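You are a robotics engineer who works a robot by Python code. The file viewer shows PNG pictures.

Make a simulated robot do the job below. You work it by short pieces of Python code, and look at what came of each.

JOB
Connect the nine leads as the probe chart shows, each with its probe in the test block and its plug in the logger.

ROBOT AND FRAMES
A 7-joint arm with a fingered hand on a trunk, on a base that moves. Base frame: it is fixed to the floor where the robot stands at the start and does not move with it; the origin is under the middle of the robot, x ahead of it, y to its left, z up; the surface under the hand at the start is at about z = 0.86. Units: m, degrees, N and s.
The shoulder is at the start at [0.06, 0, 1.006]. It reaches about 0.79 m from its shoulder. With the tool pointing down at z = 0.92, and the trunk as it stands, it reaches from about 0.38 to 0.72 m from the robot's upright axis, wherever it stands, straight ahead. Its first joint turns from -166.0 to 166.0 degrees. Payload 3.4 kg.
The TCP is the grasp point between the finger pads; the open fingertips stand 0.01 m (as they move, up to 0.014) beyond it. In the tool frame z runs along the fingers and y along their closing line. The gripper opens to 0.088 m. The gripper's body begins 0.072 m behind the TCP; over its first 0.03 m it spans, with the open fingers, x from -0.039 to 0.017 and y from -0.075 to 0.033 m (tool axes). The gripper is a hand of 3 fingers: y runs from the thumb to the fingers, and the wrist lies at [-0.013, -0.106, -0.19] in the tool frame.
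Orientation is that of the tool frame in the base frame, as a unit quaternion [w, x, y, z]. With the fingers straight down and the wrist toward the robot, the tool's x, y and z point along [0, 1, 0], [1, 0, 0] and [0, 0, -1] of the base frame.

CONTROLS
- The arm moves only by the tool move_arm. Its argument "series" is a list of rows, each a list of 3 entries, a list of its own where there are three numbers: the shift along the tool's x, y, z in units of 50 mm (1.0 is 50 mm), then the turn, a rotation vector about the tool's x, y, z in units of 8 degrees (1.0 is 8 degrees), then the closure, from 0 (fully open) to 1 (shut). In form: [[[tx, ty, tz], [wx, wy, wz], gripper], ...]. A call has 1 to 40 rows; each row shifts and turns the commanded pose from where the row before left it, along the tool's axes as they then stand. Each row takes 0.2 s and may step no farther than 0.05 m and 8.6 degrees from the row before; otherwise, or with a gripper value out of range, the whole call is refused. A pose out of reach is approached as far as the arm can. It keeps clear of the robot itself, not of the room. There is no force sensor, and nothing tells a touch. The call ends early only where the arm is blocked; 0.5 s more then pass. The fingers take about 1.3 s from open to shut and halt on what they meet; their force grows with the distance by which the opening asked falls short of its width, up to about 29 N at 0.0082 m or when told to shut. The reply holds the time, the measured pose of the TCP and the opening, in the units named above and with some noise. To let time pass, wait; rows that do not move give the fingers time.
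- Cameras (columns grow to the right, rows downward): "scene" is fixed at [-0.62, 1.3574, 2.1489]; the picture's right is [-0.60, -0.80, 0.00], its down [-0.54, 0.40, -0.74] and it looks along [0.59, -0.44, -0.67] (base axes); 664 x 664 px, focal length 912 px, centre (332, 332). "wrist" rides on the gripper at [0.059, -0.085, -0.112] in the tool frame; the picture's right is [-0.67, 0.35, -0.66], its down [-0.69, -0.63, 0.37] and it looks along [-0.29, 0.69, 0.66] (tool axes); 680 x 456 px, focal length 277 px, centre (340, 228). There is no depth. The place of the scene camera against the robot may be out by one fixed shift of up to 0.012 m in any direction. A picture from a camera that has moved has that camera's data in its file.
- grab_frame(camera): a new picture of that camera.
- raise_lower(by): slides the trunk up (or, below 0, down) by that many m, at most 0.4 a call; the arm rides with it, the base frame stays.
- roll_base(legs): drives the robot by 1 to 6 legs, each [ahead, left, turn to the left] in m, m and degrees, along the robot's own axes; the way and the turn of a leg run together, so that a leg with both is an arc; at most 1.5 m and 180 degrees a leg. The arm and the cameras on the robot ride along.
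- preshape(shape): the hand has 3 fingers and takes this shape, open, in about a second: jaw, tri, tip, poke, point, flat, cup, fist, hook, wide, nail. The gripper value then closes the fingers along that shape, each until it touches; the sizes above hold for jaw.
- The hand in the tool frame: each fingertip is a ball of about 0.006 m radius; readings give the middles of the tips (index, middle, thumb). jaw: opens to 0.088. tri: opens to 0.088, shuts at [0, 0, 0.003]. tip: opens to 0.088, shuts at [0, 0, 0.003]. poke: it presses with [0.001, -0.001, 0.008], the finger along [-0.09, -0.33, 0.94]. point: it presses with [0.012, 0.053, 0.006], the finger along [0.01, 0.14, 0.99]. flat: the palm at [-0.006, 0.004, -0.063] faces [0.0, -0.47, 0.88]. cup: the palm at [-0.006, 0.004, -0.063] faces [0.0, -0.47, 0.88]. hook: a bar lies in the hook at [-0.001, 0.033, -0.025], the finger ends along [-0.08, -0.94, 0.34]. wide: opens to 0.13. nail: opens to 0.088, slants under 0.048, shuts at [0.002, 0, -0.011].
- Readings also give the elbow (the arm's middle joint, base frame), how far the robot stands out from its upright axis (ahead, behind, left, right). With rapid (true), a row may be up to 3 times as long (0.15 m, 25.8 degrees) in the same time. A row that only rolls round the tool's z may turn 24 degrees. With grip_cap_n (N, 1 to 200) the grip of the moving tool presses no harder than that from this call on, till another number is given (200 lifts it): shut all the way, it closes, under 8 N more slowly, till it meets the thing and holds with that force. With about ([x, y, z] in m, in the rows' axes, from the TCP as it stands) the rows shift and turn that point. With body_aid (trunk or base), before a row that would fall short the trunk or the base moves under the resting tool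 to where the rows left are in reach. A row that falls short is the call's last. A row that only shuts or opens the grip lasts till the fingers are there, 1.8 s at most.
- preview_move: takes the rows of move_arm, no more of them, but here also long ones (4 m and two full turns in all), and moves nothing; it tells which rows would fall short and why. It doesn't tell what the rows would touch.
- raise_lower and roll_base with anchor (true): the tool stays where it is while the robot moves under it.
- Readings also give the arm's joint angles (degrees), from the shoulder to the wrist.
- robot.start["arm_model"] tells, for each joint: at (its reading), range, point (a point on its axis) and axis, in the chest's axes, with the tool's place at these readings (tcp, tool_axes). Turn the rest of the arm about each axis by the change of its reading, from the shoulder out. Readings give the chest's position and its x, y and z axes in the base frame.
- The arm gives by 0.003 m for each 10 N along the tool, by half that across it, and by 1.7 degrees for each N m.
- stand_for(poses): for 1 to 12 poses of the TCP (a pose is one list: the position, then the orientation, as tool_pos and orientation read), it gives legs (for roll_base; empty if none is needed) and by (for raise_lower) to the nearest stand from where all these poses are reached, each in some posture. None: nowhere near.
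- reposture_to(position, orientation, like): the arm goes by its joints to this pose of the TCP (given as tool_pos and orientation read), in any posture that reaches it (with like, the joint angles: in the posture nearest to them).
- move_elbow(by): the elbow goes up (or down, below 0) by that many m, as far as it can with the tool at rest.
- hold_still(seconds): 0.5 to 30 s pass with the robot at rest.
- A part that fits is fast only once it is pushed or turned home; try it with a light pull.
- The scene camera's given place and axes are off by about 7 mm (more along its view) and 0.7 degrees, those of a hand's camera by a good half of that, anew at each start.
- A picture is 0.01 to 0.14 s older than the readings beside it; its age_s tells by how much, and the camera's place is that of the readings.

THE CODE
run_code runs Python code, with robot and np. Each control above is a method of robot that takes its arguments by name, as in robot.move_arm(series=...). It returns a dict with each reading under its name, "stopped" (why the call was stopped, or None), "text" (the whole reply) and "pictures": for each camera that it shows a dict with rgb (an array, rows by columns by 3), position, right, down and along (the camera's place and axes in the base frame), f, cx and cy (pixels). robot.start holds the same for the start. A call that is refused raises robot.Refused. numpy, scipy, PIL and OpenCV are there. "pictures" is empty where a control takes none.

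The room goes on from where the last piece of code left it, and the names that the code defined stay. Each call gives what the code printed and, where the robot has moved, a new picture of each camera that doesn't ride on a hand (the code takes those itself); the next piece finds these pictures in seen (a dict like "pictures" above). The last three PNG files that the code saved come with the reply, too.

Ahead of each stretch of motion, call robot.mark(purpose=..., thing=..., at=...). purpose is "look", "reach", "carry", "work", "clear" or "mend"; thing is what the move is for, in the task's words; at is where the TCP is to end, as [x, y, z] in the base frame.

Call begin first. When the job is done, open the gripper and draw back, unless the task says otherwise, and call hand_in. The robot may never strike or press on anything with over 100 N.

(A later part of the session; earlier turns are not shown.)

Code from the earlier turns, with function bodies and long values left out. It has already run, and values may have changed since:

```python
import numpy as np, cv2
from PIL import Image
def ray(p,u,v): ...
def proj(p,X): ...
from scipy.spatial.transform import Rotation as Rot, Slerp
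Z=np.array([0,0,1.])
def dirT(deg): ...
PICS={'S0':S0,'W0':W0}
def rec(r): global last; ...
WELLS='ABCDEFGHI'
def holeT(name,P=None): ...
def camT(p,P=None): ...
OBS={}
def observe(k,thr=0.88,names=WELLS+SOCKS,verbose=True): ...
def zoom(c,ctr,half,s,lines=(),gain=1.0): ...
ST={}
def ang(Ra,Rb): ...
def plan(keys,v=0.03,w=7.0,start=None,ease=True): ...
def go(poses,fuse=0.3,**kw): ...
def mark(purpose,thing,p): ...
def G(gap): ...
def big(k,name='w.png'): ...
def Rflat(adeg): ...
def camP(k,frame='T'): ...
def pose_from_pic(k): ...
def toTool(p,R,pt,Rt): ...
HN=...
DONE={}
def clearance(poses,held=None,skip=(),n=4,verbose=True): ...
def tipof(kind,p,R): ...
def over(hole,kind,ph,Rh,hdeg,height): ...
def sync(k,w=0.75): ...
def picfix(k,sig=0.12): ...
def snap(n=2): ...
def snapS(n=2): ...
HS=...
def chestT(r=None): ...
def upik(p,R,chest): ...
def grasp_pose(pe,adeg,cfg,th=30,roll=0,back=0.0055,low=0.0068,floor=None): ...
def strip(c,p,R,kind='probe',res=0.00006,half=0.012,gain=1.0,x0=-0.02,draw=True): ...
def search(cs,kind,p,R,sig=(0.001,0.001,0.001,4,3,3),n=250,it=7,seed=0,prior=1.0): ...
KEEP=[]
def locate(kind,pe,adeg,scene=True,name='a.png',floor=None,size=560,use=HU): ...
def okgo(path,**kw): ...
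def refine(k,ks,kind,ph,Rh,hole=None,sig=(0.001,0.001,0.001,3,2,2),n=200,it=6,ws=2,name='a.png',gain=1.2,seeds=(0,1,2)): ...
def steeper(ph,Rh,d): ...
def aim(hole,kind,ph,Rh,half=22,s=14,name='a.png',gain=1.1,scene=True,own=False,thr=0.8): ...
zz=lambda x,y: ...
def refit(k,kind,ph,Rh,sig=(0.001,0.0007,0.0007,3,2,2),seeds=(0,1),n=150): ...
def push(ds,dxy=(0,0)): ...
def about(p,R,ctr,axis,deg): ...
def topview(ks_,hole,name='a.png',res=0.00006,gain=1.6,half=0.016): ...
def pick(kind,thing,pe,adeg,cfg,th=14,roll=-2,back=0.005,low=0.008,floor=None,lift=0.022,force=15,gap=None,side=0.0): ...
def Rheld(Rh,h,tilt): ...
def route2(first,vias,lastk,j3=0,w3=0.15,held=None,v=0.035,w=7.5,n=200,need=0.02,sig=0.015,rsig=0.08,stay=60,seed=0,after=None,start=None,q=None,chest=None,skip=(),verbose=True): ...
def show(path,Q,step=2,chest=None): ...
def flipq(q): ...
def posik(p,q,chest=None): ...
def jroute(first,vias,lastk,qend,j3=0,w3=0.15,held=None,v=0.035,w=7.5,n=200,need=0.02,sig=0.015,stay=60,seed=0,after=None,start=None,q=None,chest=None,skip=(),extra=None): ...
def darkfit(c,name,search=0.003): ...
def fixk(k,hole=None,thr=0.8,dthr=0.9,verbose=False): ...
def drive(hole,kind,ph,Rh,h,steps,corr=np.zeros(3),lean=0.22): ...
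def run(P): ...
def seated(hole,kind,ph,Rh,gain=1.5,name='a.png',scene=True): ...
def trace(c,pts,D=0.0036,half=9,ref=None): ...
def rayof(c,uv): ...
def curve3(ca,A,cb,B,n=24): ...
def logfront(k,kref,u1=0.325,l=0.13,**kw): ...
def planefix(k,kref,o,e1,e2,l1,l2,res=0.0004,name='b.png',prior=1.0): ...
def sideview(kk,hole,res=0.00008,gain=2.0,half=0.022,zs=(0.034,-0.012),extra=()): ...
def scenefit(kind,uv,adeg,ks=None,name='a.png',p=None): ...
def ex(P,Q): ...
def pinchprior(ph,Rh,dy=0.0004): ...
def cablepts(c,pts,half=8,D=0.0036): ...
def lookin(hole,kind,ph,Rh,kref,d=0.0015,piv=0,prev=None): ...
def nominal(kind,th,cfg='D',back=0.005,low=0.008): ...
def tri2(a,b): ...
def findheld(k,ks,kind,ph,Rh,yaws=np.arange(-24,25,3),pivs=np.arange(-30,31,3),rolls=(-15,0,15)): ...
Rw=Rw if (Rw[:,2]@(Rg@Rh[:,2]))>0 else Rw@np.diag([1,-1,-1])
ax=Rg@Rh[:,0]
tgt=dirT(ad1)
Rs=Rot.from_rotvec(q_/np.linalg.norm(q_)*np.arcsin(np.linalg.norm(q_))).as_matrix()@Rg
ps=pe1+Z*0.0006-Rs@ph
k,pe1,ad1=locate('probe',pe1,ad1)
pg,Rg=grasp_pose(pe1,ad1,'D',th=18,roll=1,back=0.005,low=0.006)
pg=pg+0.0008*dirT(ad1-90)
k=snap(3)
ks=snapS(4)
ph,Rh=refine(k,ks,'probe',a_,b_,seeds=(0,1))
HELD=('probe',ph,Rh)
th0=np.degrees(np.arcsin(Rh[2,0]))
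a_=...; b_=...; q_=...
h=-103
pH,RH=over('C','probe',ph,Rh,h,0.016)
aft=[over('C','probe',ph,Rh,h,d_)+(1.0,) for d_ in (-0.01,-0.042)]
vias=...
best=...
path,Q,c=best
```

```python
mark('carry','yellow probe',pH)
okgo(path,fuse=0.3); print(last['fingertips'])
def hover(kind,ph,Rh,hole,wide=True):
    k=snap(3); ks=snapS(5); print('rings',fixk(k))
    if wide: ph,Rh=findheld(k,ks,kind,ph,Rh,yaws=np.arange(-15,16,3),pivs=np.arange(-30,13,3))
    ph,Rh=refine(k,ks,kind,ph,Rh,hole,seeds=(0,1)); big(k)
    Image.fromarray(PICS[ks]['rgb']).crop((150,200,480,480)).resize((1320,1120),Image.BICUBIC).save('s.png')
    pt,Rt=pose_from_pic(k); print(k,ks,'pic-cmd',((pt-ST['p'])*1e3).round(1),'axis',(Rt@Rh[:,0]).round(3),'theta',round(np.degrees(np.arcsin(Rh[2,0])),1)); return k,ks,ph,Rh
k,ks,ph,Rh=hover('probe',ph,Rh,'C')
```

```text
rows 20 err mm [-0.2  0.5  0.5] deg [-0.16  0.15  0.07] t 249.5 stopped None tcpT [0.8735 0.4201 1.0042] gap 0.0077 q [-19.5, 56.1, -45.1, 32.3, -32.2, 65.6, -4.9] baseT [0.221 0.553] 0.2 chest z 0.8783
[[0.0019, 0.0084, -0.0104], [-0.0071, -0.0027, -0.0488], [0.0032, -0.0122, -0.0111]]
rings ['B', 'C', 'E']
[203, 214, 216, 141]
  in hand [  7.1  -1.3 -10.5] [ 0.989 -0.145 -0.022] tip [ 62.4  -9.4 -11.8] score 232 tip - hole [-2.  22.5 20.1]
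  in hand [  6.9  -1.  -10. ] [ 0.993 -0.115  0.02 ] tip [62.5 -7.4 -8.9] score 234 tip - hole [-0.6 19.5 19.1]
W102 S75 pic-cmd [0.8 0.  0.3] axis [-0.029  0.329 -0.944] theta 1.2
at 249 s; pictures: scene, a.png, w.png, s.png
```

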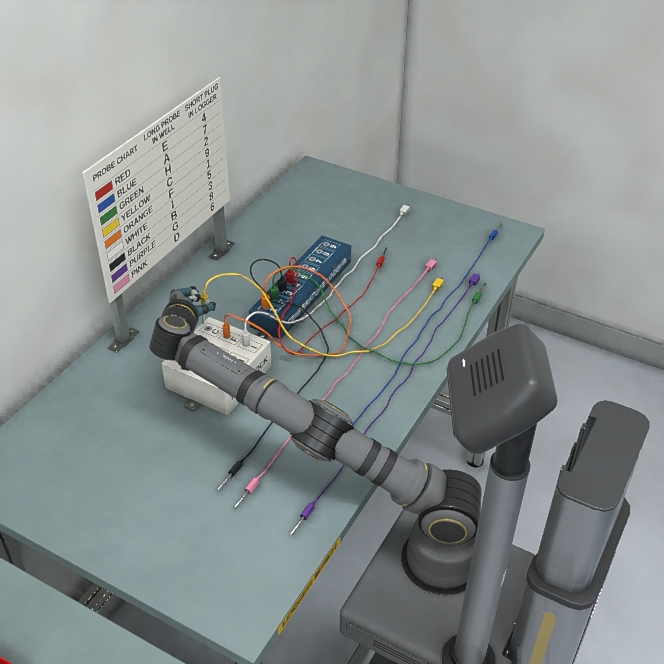

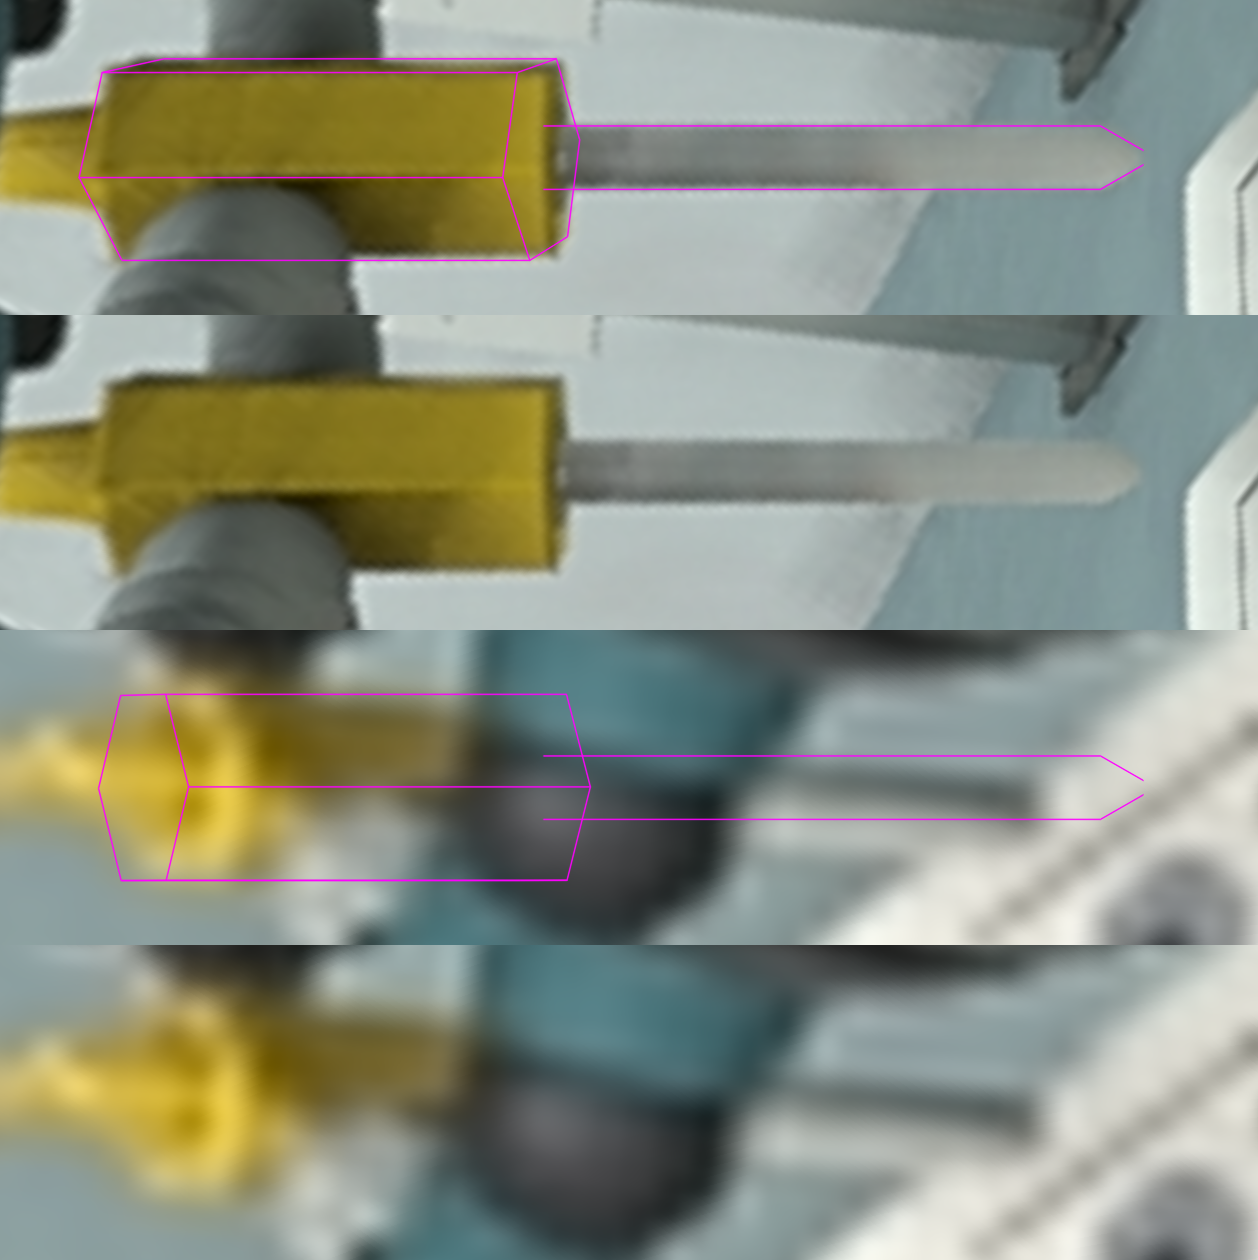

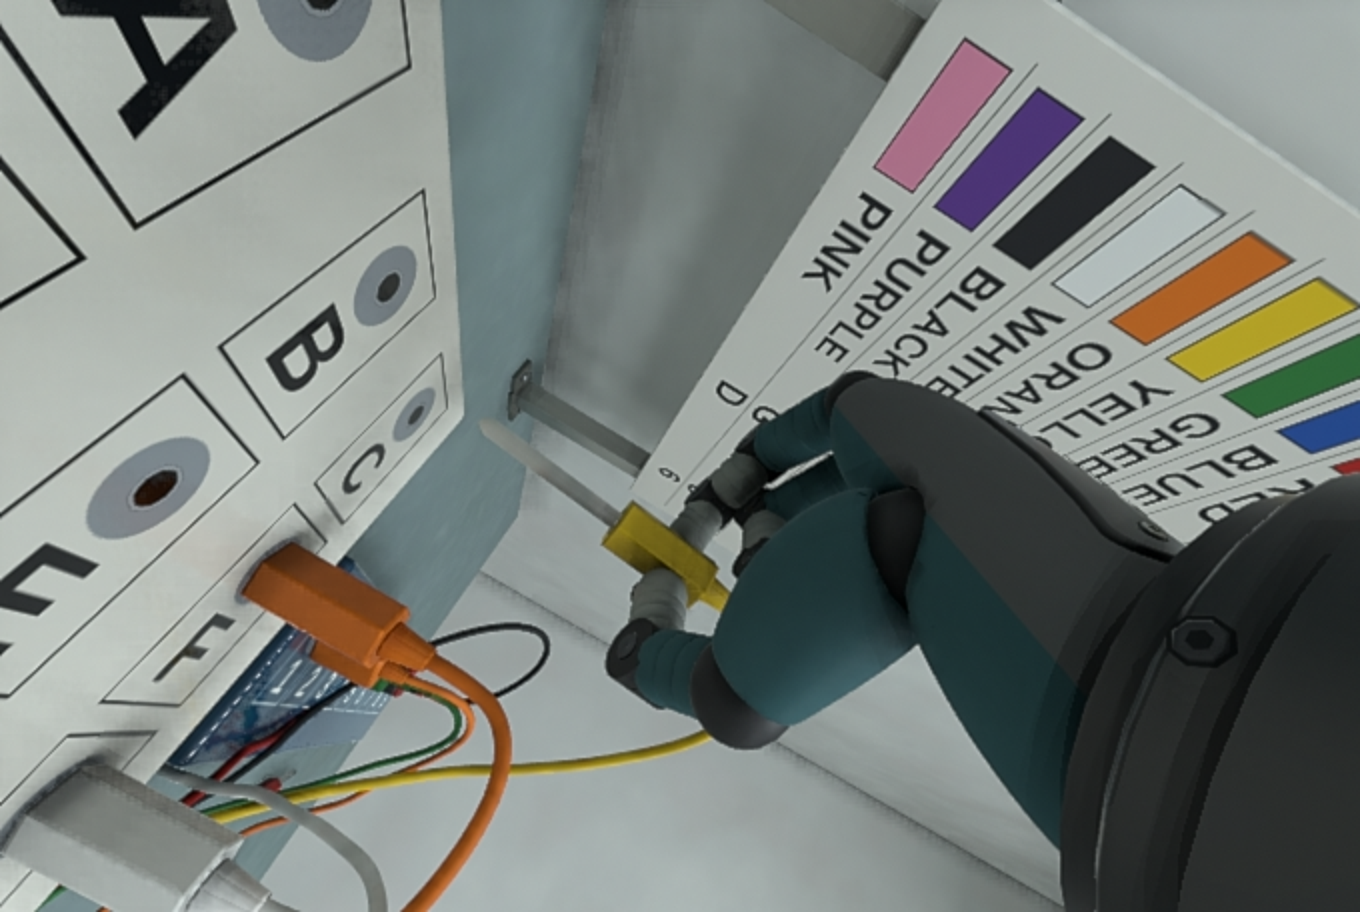

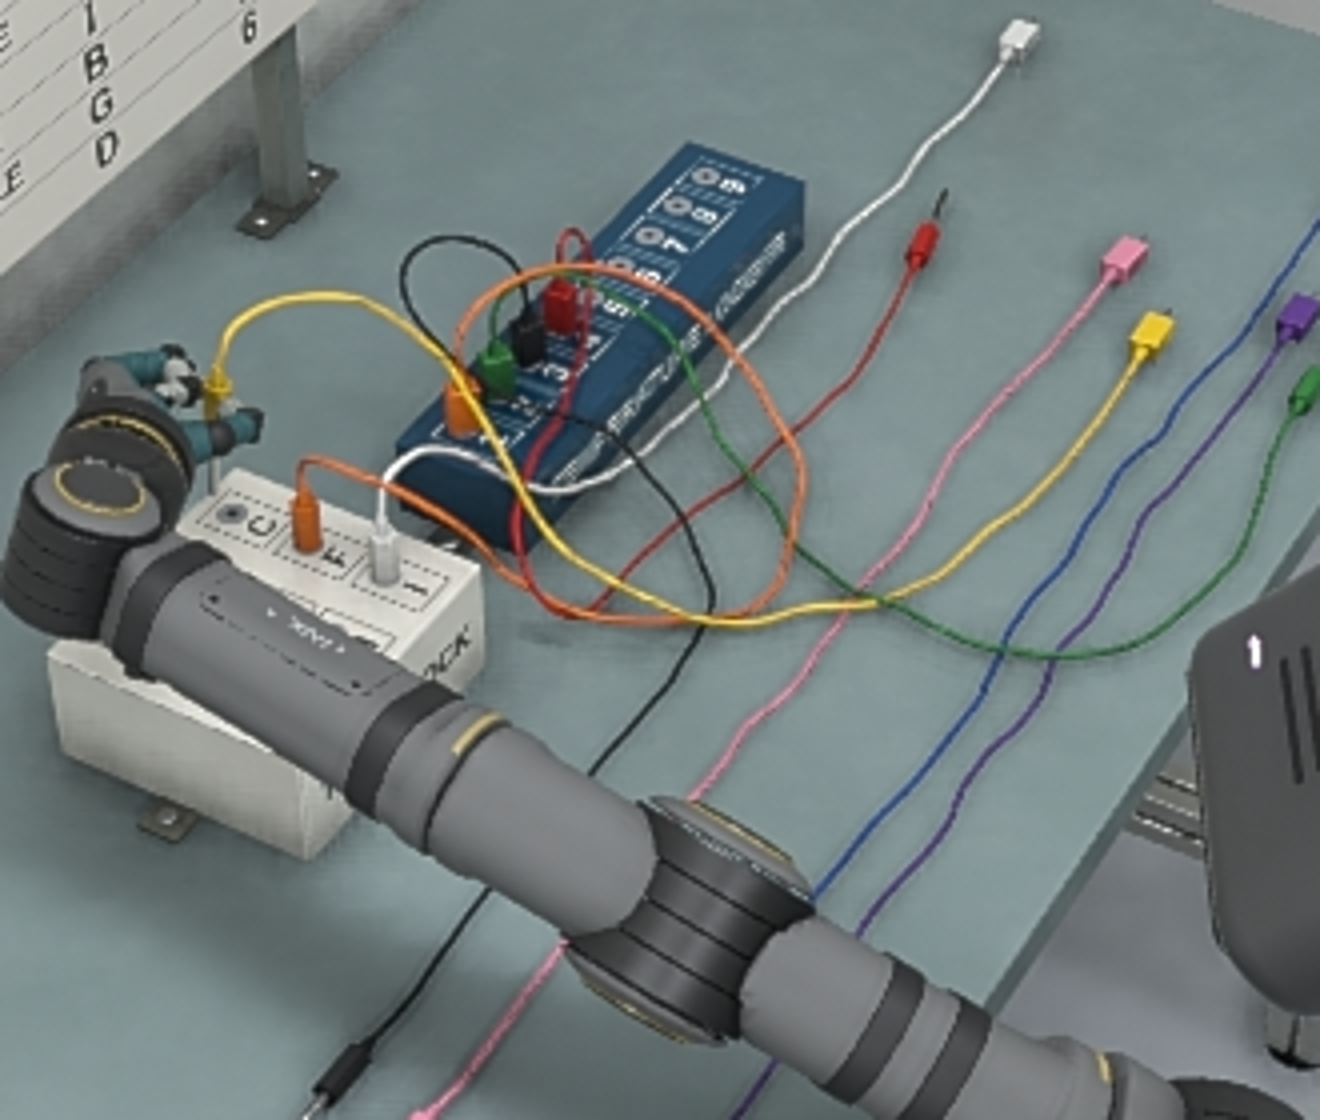

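```python
ks=snapS(10); cw=camT(PICS[k]); cs=camT(PICS[ks]); pt,Rt=pose_from_pic(k); H=holeT('C')
ow=np.array([270,245.])-60; os_=np.array([204,309.])-22.5
Image.fromarray(np.hstack([zoom(cw,ow+60,60,6,(),1.3),zoom(cs,os_+22.5,22.5,16,(),1.0)])).save('a.png')
a_,b_=steeper(ph,Rh,10); a_,b_=pinchprior(a_,b_)
a_,b_=refit(k,'probe',a_,b_,sig=(0.001,0.001,0.001,6,5,3),seeds=(0,1,2)); print((pt+Rt@tipof('probe',a_,b_)-H)*1e3)
```

```text
in hand [  8.   -2.  -10.8] [0.971 0.043 0.237] tip [62.3  0.4  2.4] 169
  in hand [ 7.  -1.  -9.7] [ 0.985 -0.006  0.17 ] tip [62.2 -1.3 -0.2] 186
  in hand [ 7.1 -1.1 -9.7] [ 0.985 -0.003  0.171] tip [62.3 -1.2 -0.2] 189
[ 3.49629111  9.99161728 16.50712341]
at 249 s; pictures: a.png
```

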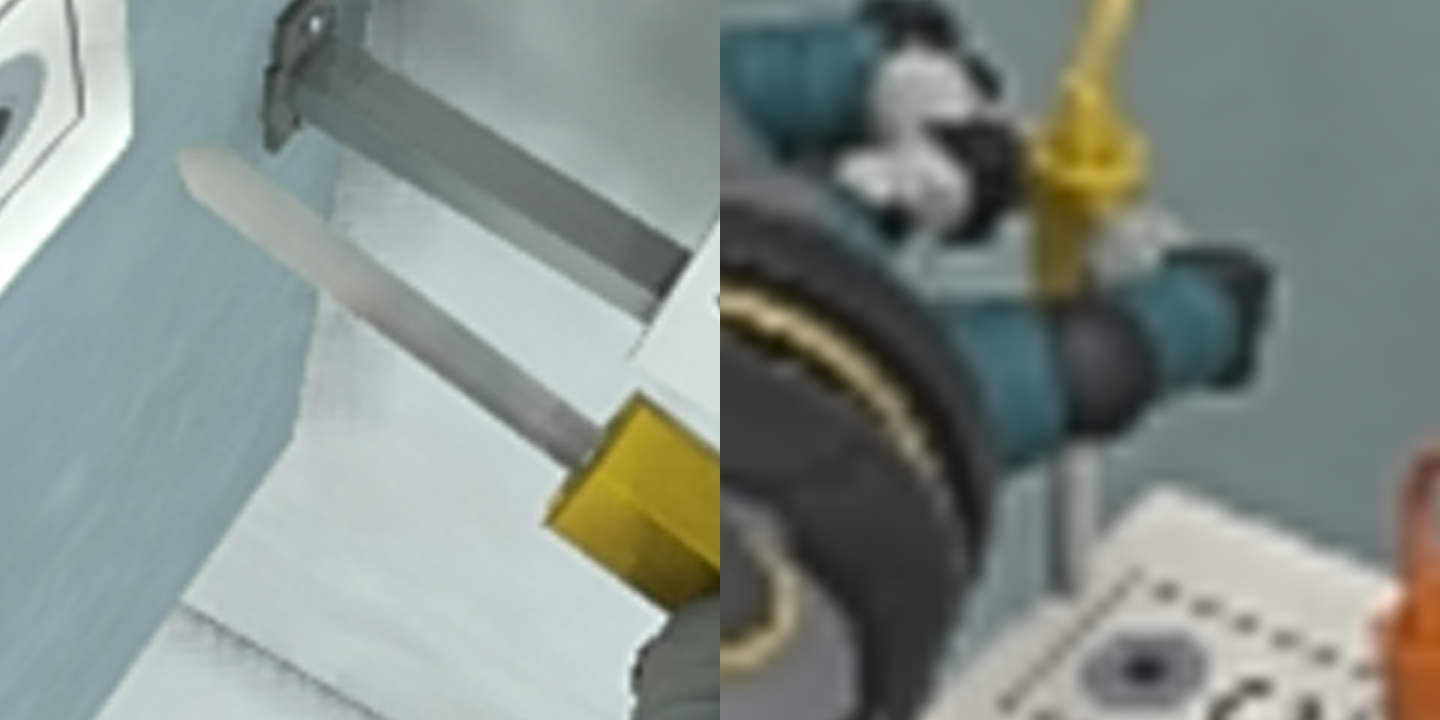

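```python
a_,b_=refit(k,'probe',a_,b_,sig=(0.0007,0.0007,0.0007,3,2.5,2),seeds=(0,1,2))
print('tip - hole',((pt+Rt@tipof('probe',a_,b_)-H)*1e3).round(1))
def both(k,ks,kind,a_,b_,gain=1.3,name='a.png'):
    pt,Rt=pose_from_pic(k); res=0.00007 if kind=='probe' else 0.00006
    Image.fromarray(np.vstack([strip(camT(PICS[kk]),pt+Rt@a_,Rt@b_,kind,res=res,half=0.011,gain=g_,draw=d_,x0=-0.024) for kk,g_ in ((k,gain),(ks,1.0)) for d_ in (True,False)])).save(name)
both(k,ks,'probe',a_,b_)
```

```text
in hand [ 7.1 -1.1 -9.8] [ 0.985 -0.003  0.172] tip [62.3 -1.3 -0.2] 190
  in hand [ 7.2 -1.2 -9.9] [ 0.985 -0.002  0.173] tip [62.3 -1.3 -0.2] 190
  in hand [ 7.1 -1.1 -9.8] [ 0.985 -0.004  0.171] tip [62.3 -1.3 -0.2] 190
tip - hole [ 3.5 10.  16.5]
at 249 s; pictures: a.png
```

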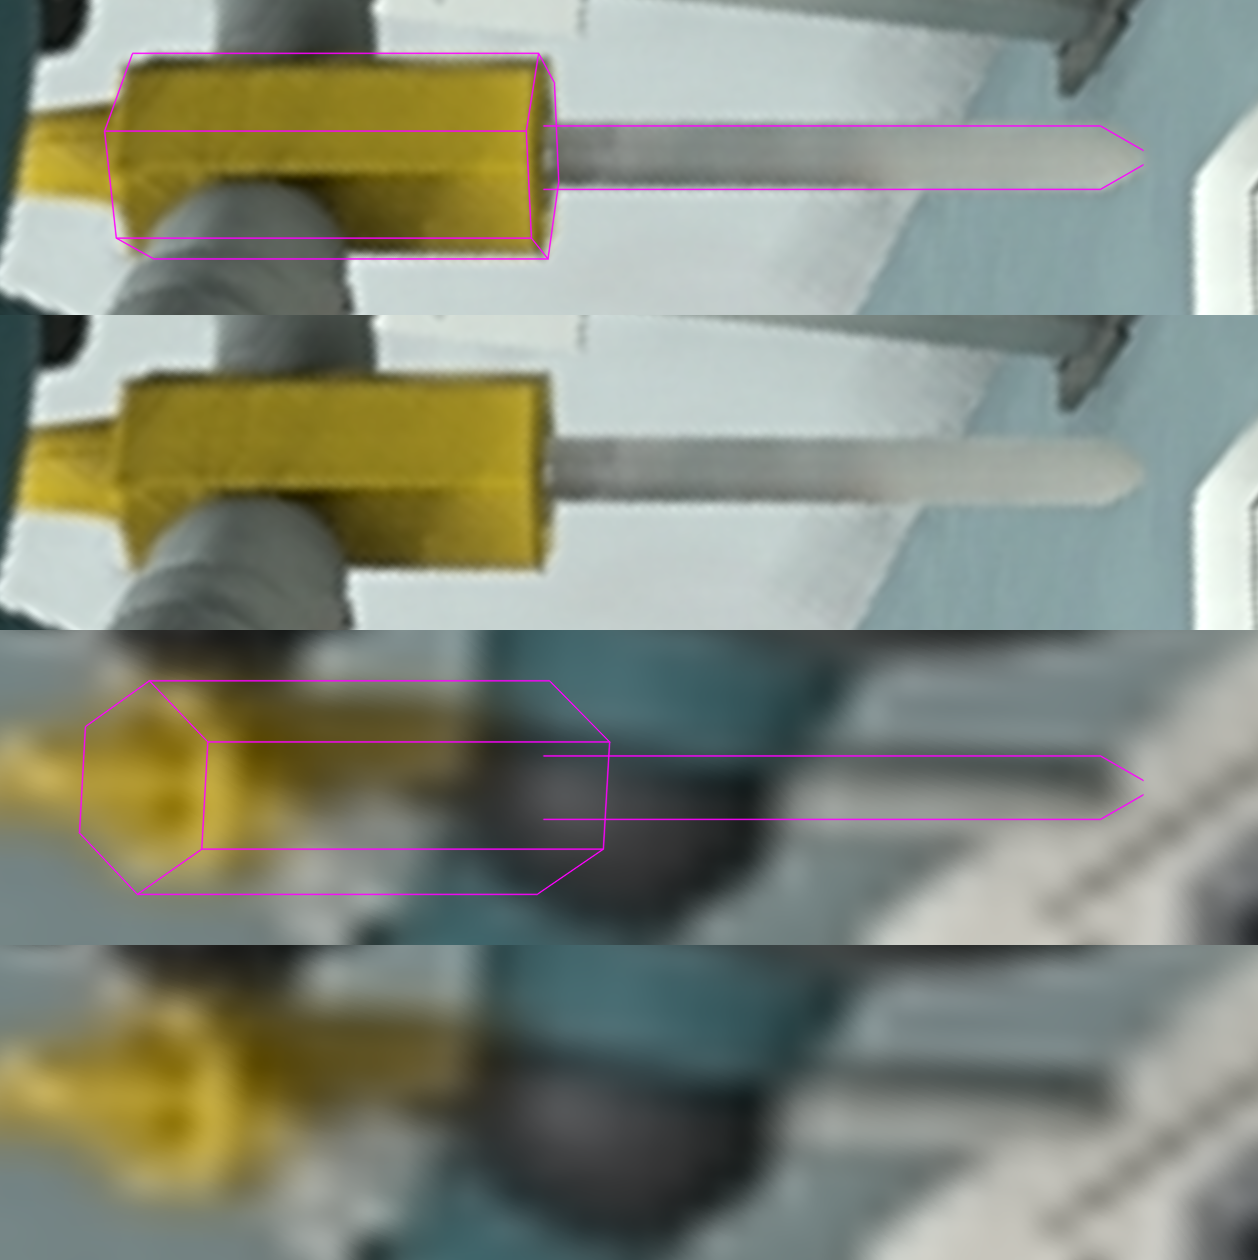

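```python
def rollfit(k,kind,a_,b_,rolls=(-25,0,25),sig=(0.001,0.0007,0.0007,6,2.5,2)):
    cw=camP(k,'tool'); out=[search([cw],kind,a_,b_@Rot.from_rotvec([r_,0,0],degrees=True).as_matrix(),sig=sig,n=160,it=7,seed=s_) for r_ in rolls for s_ in (0,1)]
    out.sort(key=lambda t:-t[2])
    for a,b,s_ in out[:4]: print('  in hand',(a*1e3).round(1),b[:,0].round(3),b[:,1].round(2),'tip',(tipof(kind,a,b)*1e3).round(1),round(s_))
    out=[o for o in out if o[2]>0.97*out[0][2] and ang(o[1],out[0][1])<6]
    return np.mean([o[0] for o in out],0),Rot.from_matrix([o[1] for o in out]).mean().as_matrix()
a_,b_=rollfit(k,'probe',a_,b_); print('tip - hole',((pt+Rt@tipof('probe',a_,b_)-H)*1e3).round(1)); both(k,ks,'probe',a_,b_)
```

```text
in hand [ 7.2 -0.9 -9.8] [ 0.986 -0.01   0.167] [-0.06 -0.96  0.27] tip [62.4 -1.5 -0.5] 229
  in hand [ 7.2 -1.  -9.9] [ 0.986 -0.009  0.169] [-0.06 -0.96  0.27] tip [62.4 -1.5 -0.5] 229
  in hand [  7.3  -1.1 -10.2] [ 0.986 -0.011  0.167] [ 0.11 -0.72 -0.68] tip [62.5 -1.8 -0.8] 227
  in hand [ 7.2 -0.9 -9.9] [ 0.985 -0.009  0.17 ] [ 0.11 -0.73 -0.68] tip [62.4 -1.4 -0.4] 225
tip - hole [ 3.4 10.4 16.5]
at 249 s; pictures: a.png
```

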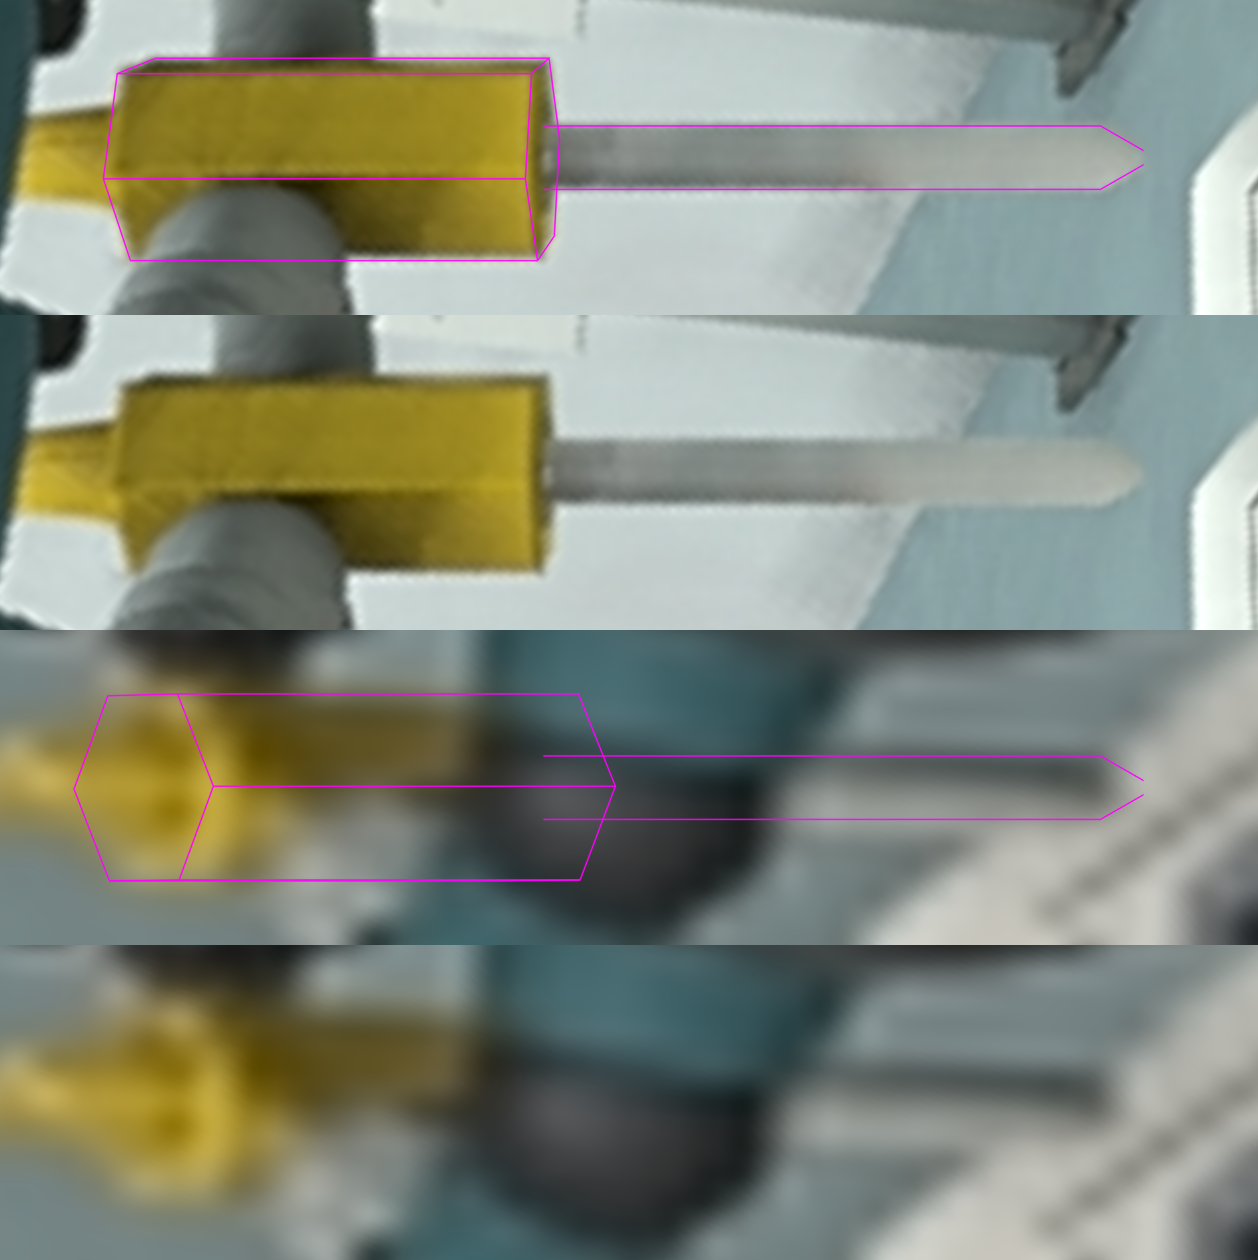

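```python
ph,Rh=a_,b_; HELD=('probe',ph,Rh); sync(k,0.9); k2=k
R1=ST['R'].copy(); p2=H+Z*0.003-R1@tipof('probe',ph,Rh)
path=plan([(p2+Z*0.005+[0.0005,0.002,0],R1,None),(p2,R1,None)],v=0.007)
clearance(path,HELD,n=4); mark('carry','yellow probe',p2); okgo(path,fuse=0); print(last['fingertips'])
k=aim('C','probe',ph,Rh,own=False)
```

```text
clear: orange arc 2mm tip_@3, block 3mm pin@3, tail F 15mm tip_@3, in F 27mm tip_@3
rows 4 err mm [-0.4 -0.5 -1. ] deg [-0.18  0.11  0.08] t 251.0 stopped None tcpT [0.8709 0.4088 0.9903] gap 0.0078 q [-22.4, 53.8, -46.6, 41.4, -33.9, 60.7, -1.4] baseT [0.221 0.553] 0.2 chest z 0.8783
[[0.0019, 0.0084, -0.0104], [-0.0071, -0.0027, -0.0488], [0.0032, -0.0122, -0.0111]]
W103 rings ['B', 'E'] pic-cmd [ 0.5 -0.1 -1.6] meas-cmd [-0.4 -0.5 -1. ] tip - hole [ 0.4 -0.2  1.3]
at 251 s; pictures: scene, a.png, strip.png
```

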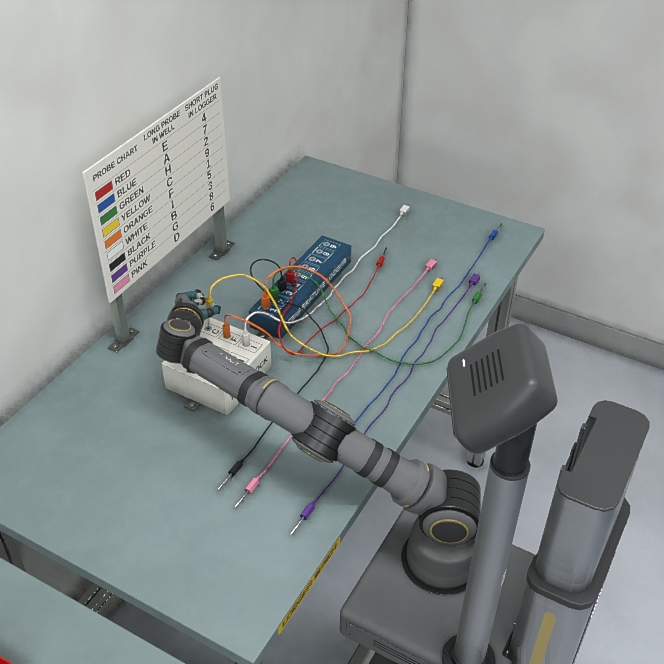

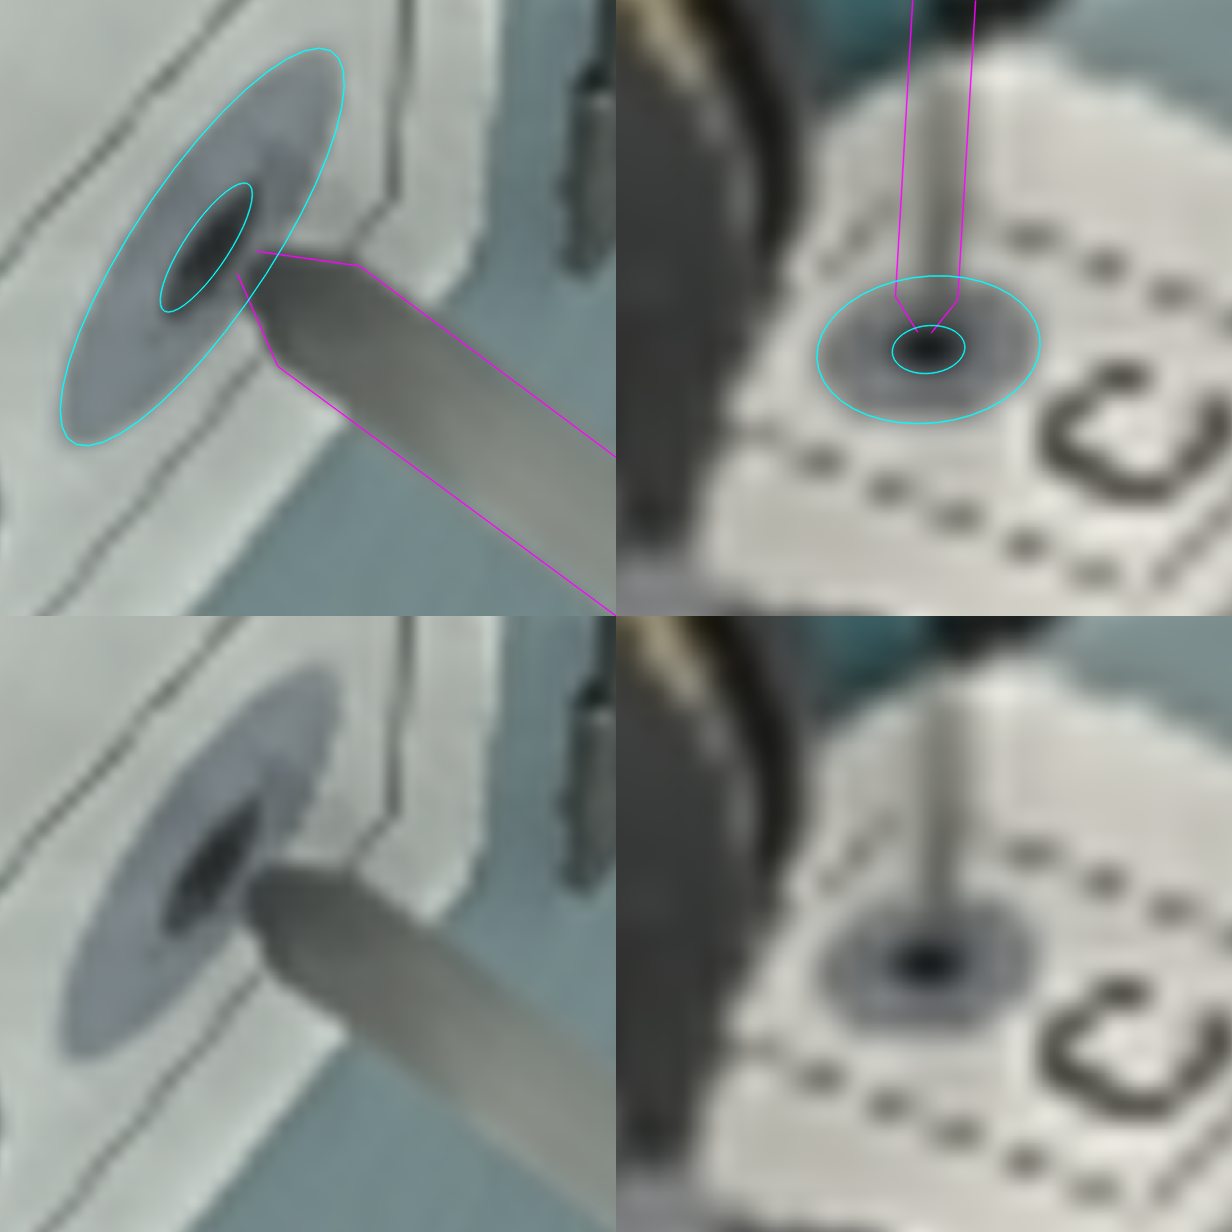

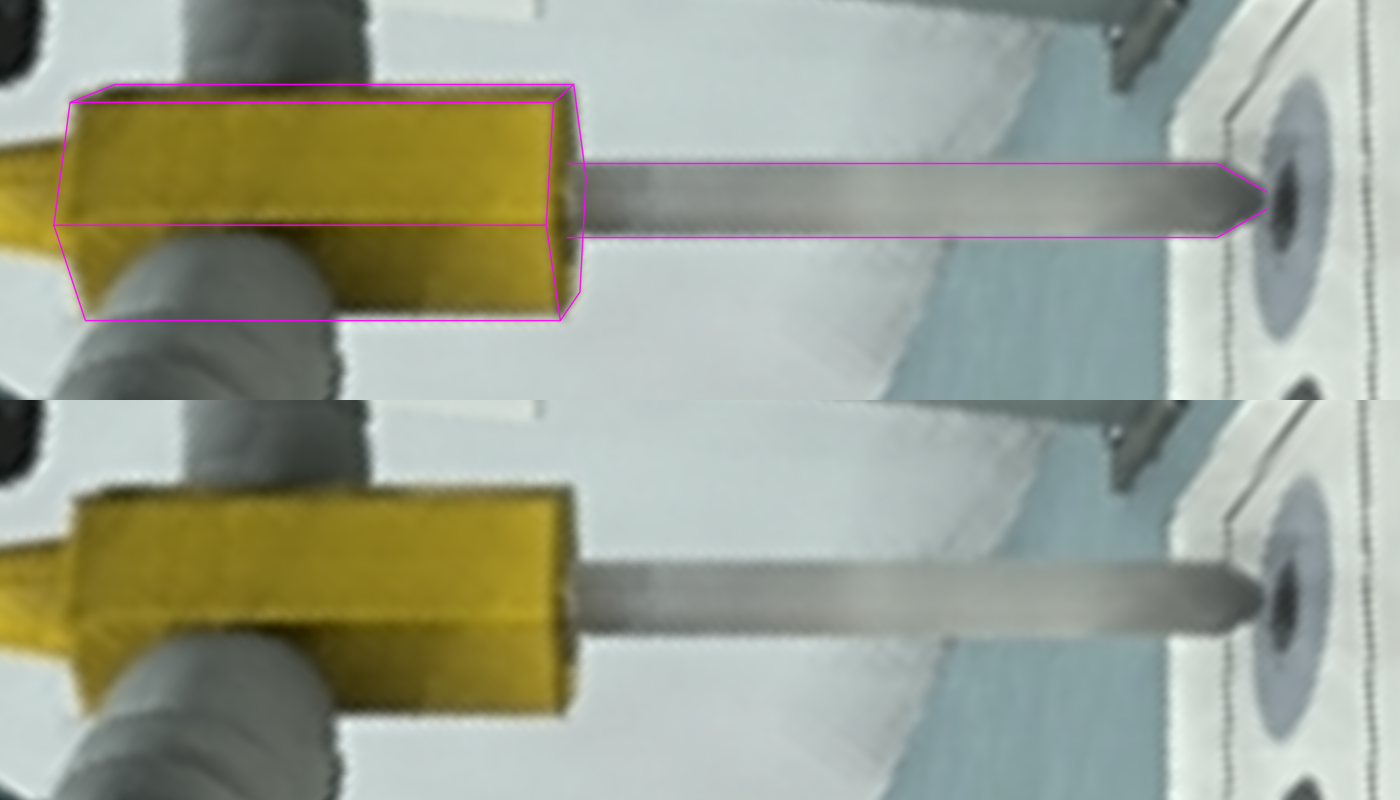

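```python
sync(k,0.9); R1=ST['R'].copy(); c_=np.array([-0.0004,0.0011,0])
P=[(H+c_+Z*d_-R1@tipof('probe',ph,Rh),R1,1.0) for d_ in (0.0012,-0.001,-0.0035)]
mark('work','yellow probe',P[-1][0]); run(P)
k=aim('C','probe',ph,Rh,own=False)
```

```text
lag [-1.3 -1.1  2.1] [-0.19 -0.02  0.02] t 252.2 stopped None tcpT [0.8685 0.4091 0.9872] gap 0.0077 q [-23.3, 53.4, -47.0, 43.2, -34.4, 60.0, -0.3] baseT [0.221 0.553] 0.2 chest z 0.8783
[[0.0041, 0.0093, -0.0103], [-0.0071, -0.0027, -0.0488], [0.0026, -0.0115, -0.0126]]
W104 rings ['B', 'E'] pic-cmd [-0.8 -0.7  1.9] meas-cmd [-1.3 -1.1  2.1] tip - hole [-1.2  0.2 -1.6]
at 252 s; pictures: scene, a.png, strip.png
```

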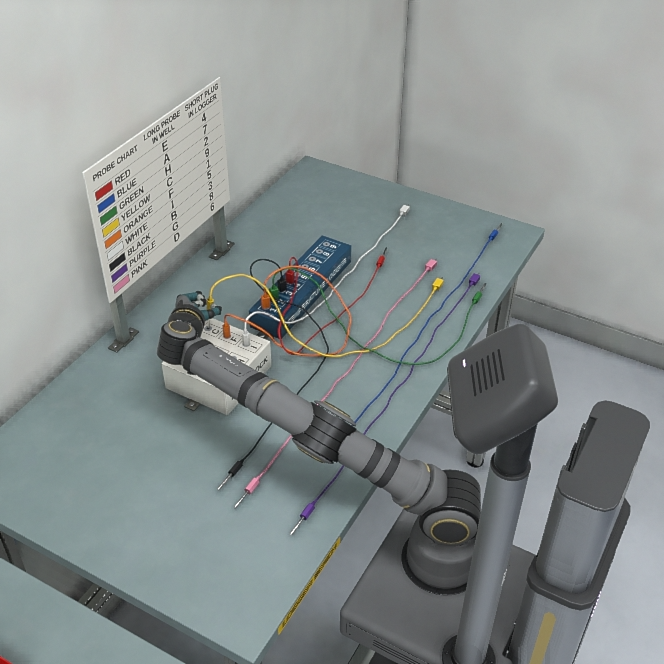

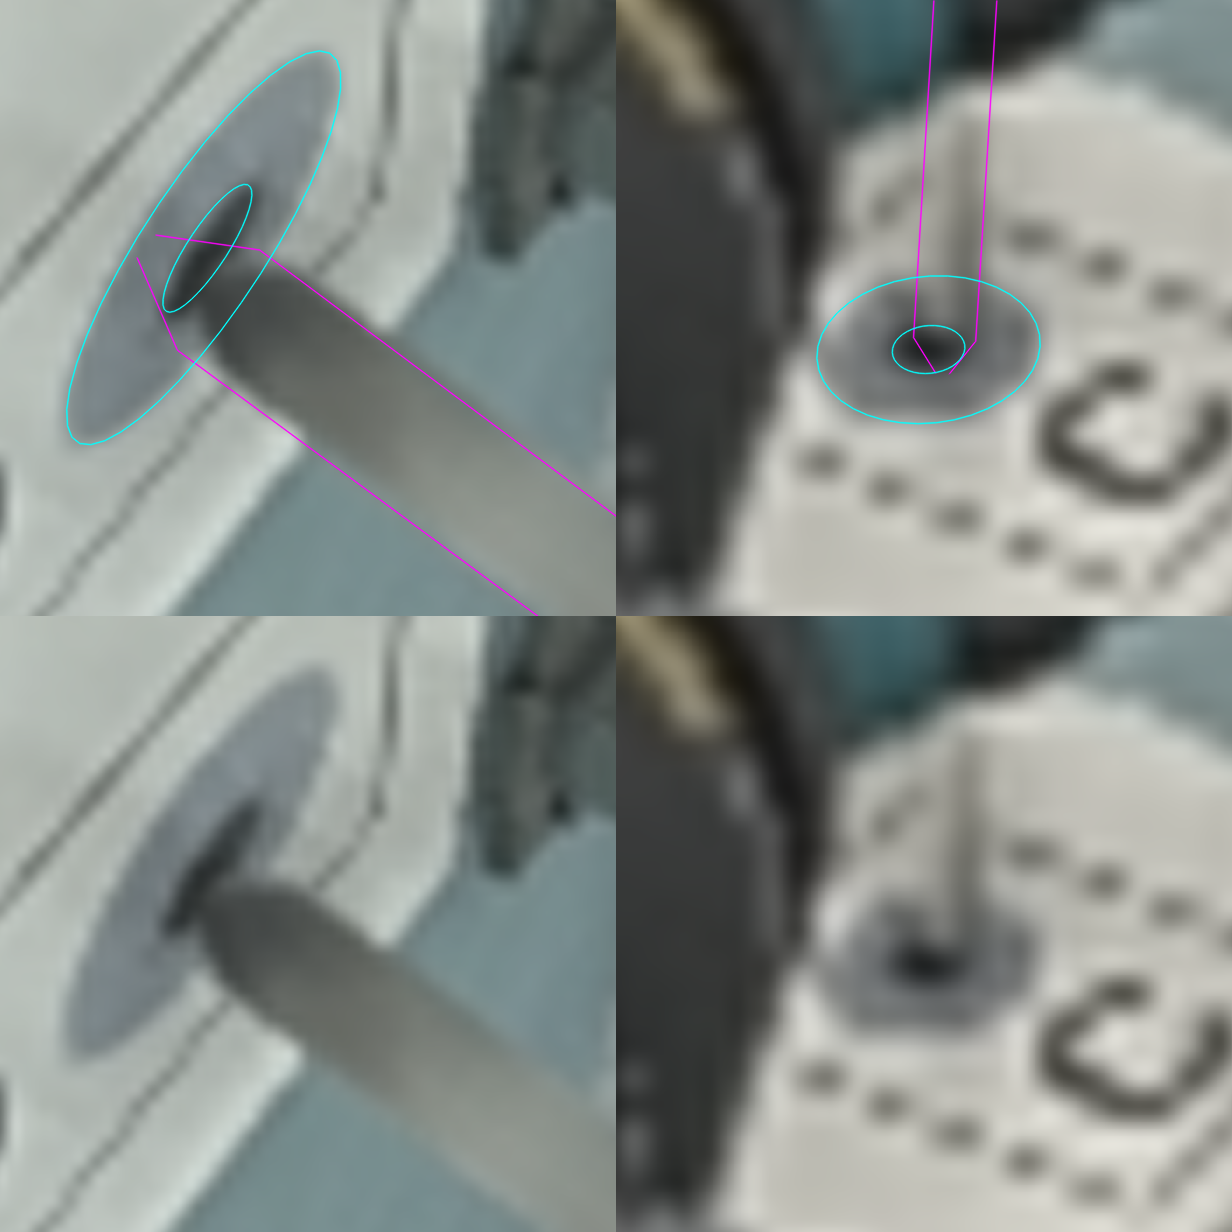

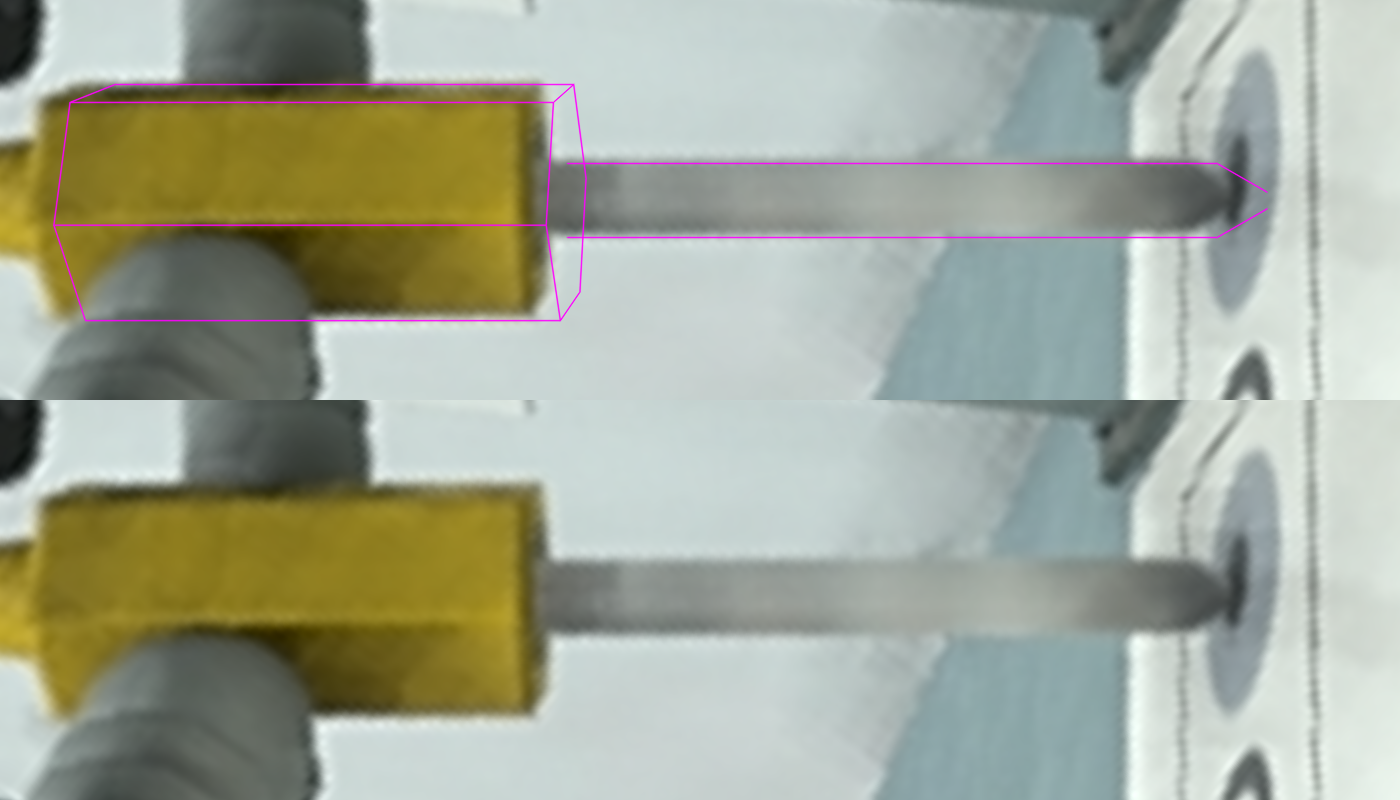

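```python
cw=camT(PICS[k]); ctr=proj(cw,H+[0,0,0.004])
for uv in [(198,297),(203,299),(208,302)]:
    d=ray(cw,*(ctr-22+np.array(uv)/14)); X=cw['position']+d*(H[2]-cw['position'][2])/d[2]; print(uv,((X-H)*1e3).round(1))
d=ray(cw,*(ctr-22+np.array((211,252))/14)); X=cw['position']+d*(H[2]-cw['position'][2])/d[2]; print('hole seen at',((X-H)*1e3).round(1))
a_,b_=rollfit(k,'probe',ph-Rh[:,0]*0.002,Rh,rolls=(0,)); pt,Rt=pose_from_pic(k); print('tip - hole',((pt+Rt@tipof('probe',a_,b_)-H)*1e3).round(1))
```

```text
(198, 297) [-0.5 -2.9  0. ]
(203, 299) [-0.2 -3.5  0. ]
(208, 302) [ 0.1 -4.3  0. ]
hole seen at [ 0.2 -0.6  0. ]
  in hand [  5.3  -1.  -10.5] [ 0.986 -0.005  0.168] [-0.06 -0.95  0.3 ] tip [60.5 -1.3 -1.1] 239
  in hand [  5.3  -1.  -10.4] [ 0.987 -0.008  0.162] [-0.06 -0.96  0.29] tip [60.6 -1.5 -1.3] 238
tip - hole [-1.1  0.2  0.3]
at 252 s; pictures: none, as the robot has not moved
```

```python
def settip(kind,ph,Rh,tip):
    """turns the held end about the pinch so that its tip points at the given place (tool frame)"""
    ft=np.array(last['fingertips']); ctr=ph+Rh[:,0]*(((ft[0]+ft[2])/2-ph)@Rh[:,0]); a=(tip-ctr)/np.linalg.norm(tip-ctr); q_=np.cross(Rh[:,0],a); Q_=Rot.from_rotvec(q_).as_matrix()
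    return ctr+Q_@(ph-ctr),Q_@Rh
dt=Rt.T@(H+[-0.0004,-0.003,0]-(pt+Rt@tipof('probe',a_,b_)))
ph,Rh=settip('probe',ph,Rh,tipof('probe',ph,Rh)+dt); print(Rh[:,0].round(3),(tipof('probe',ph,Rh)*1e3).round(1))
R1=ST['R'].copy(); print('now',((ST['p']+R1@tipof('probe',ph,Rh)-H)*1e3).round(1))
at=lambda x,y,z:(H+np.array([x,y,z])*1e-3-R1@tipof('probe',ph,Rh),R1,1.0)
P=[at(0.3,-2,0),at(0.3,-1.2,1.5),at(0.2,0.3,1.6),at(0.2,0.3,0),at(0.2,0.5,-2),at(0.2,0.8,-3.5)]
mark('mend','yellow probe',P[-1][0]); run(P)
k=aim('C','probe',ph,Rh,own=False)
```

```text
[0.976 0.014 0.217] [61.8 -0.1  2.5]
now [ 0.3 -2.1 -3.9]
lag [ 0.1 -0.5  0.2] [-0.11  0.03  0.07] t 254.0 stopped None tcpT [0.8698 0.4125 0.9865] gap 0.0077 q [-22.9, 54.1, -46.7, 41.9, -34.2, 60.7, -0.7] baseT [0.221 0.553] 0.2 chest z 0.8783
[[0.0041, 0.0093, -0.0103], [-0.0071, -0.0027, -0.0488], [0.0028, -0.0134, -0.0113]]
W105 rings ['B', 'E'] pic-cmd [ 1.2 -0.9  0.3] meas-cmd [ 0.1 -0.5  0.2] tip - hole [ 1.4 -0.2 -3.2]
at 254 s; pictures: scene, a.png, strip.png
```

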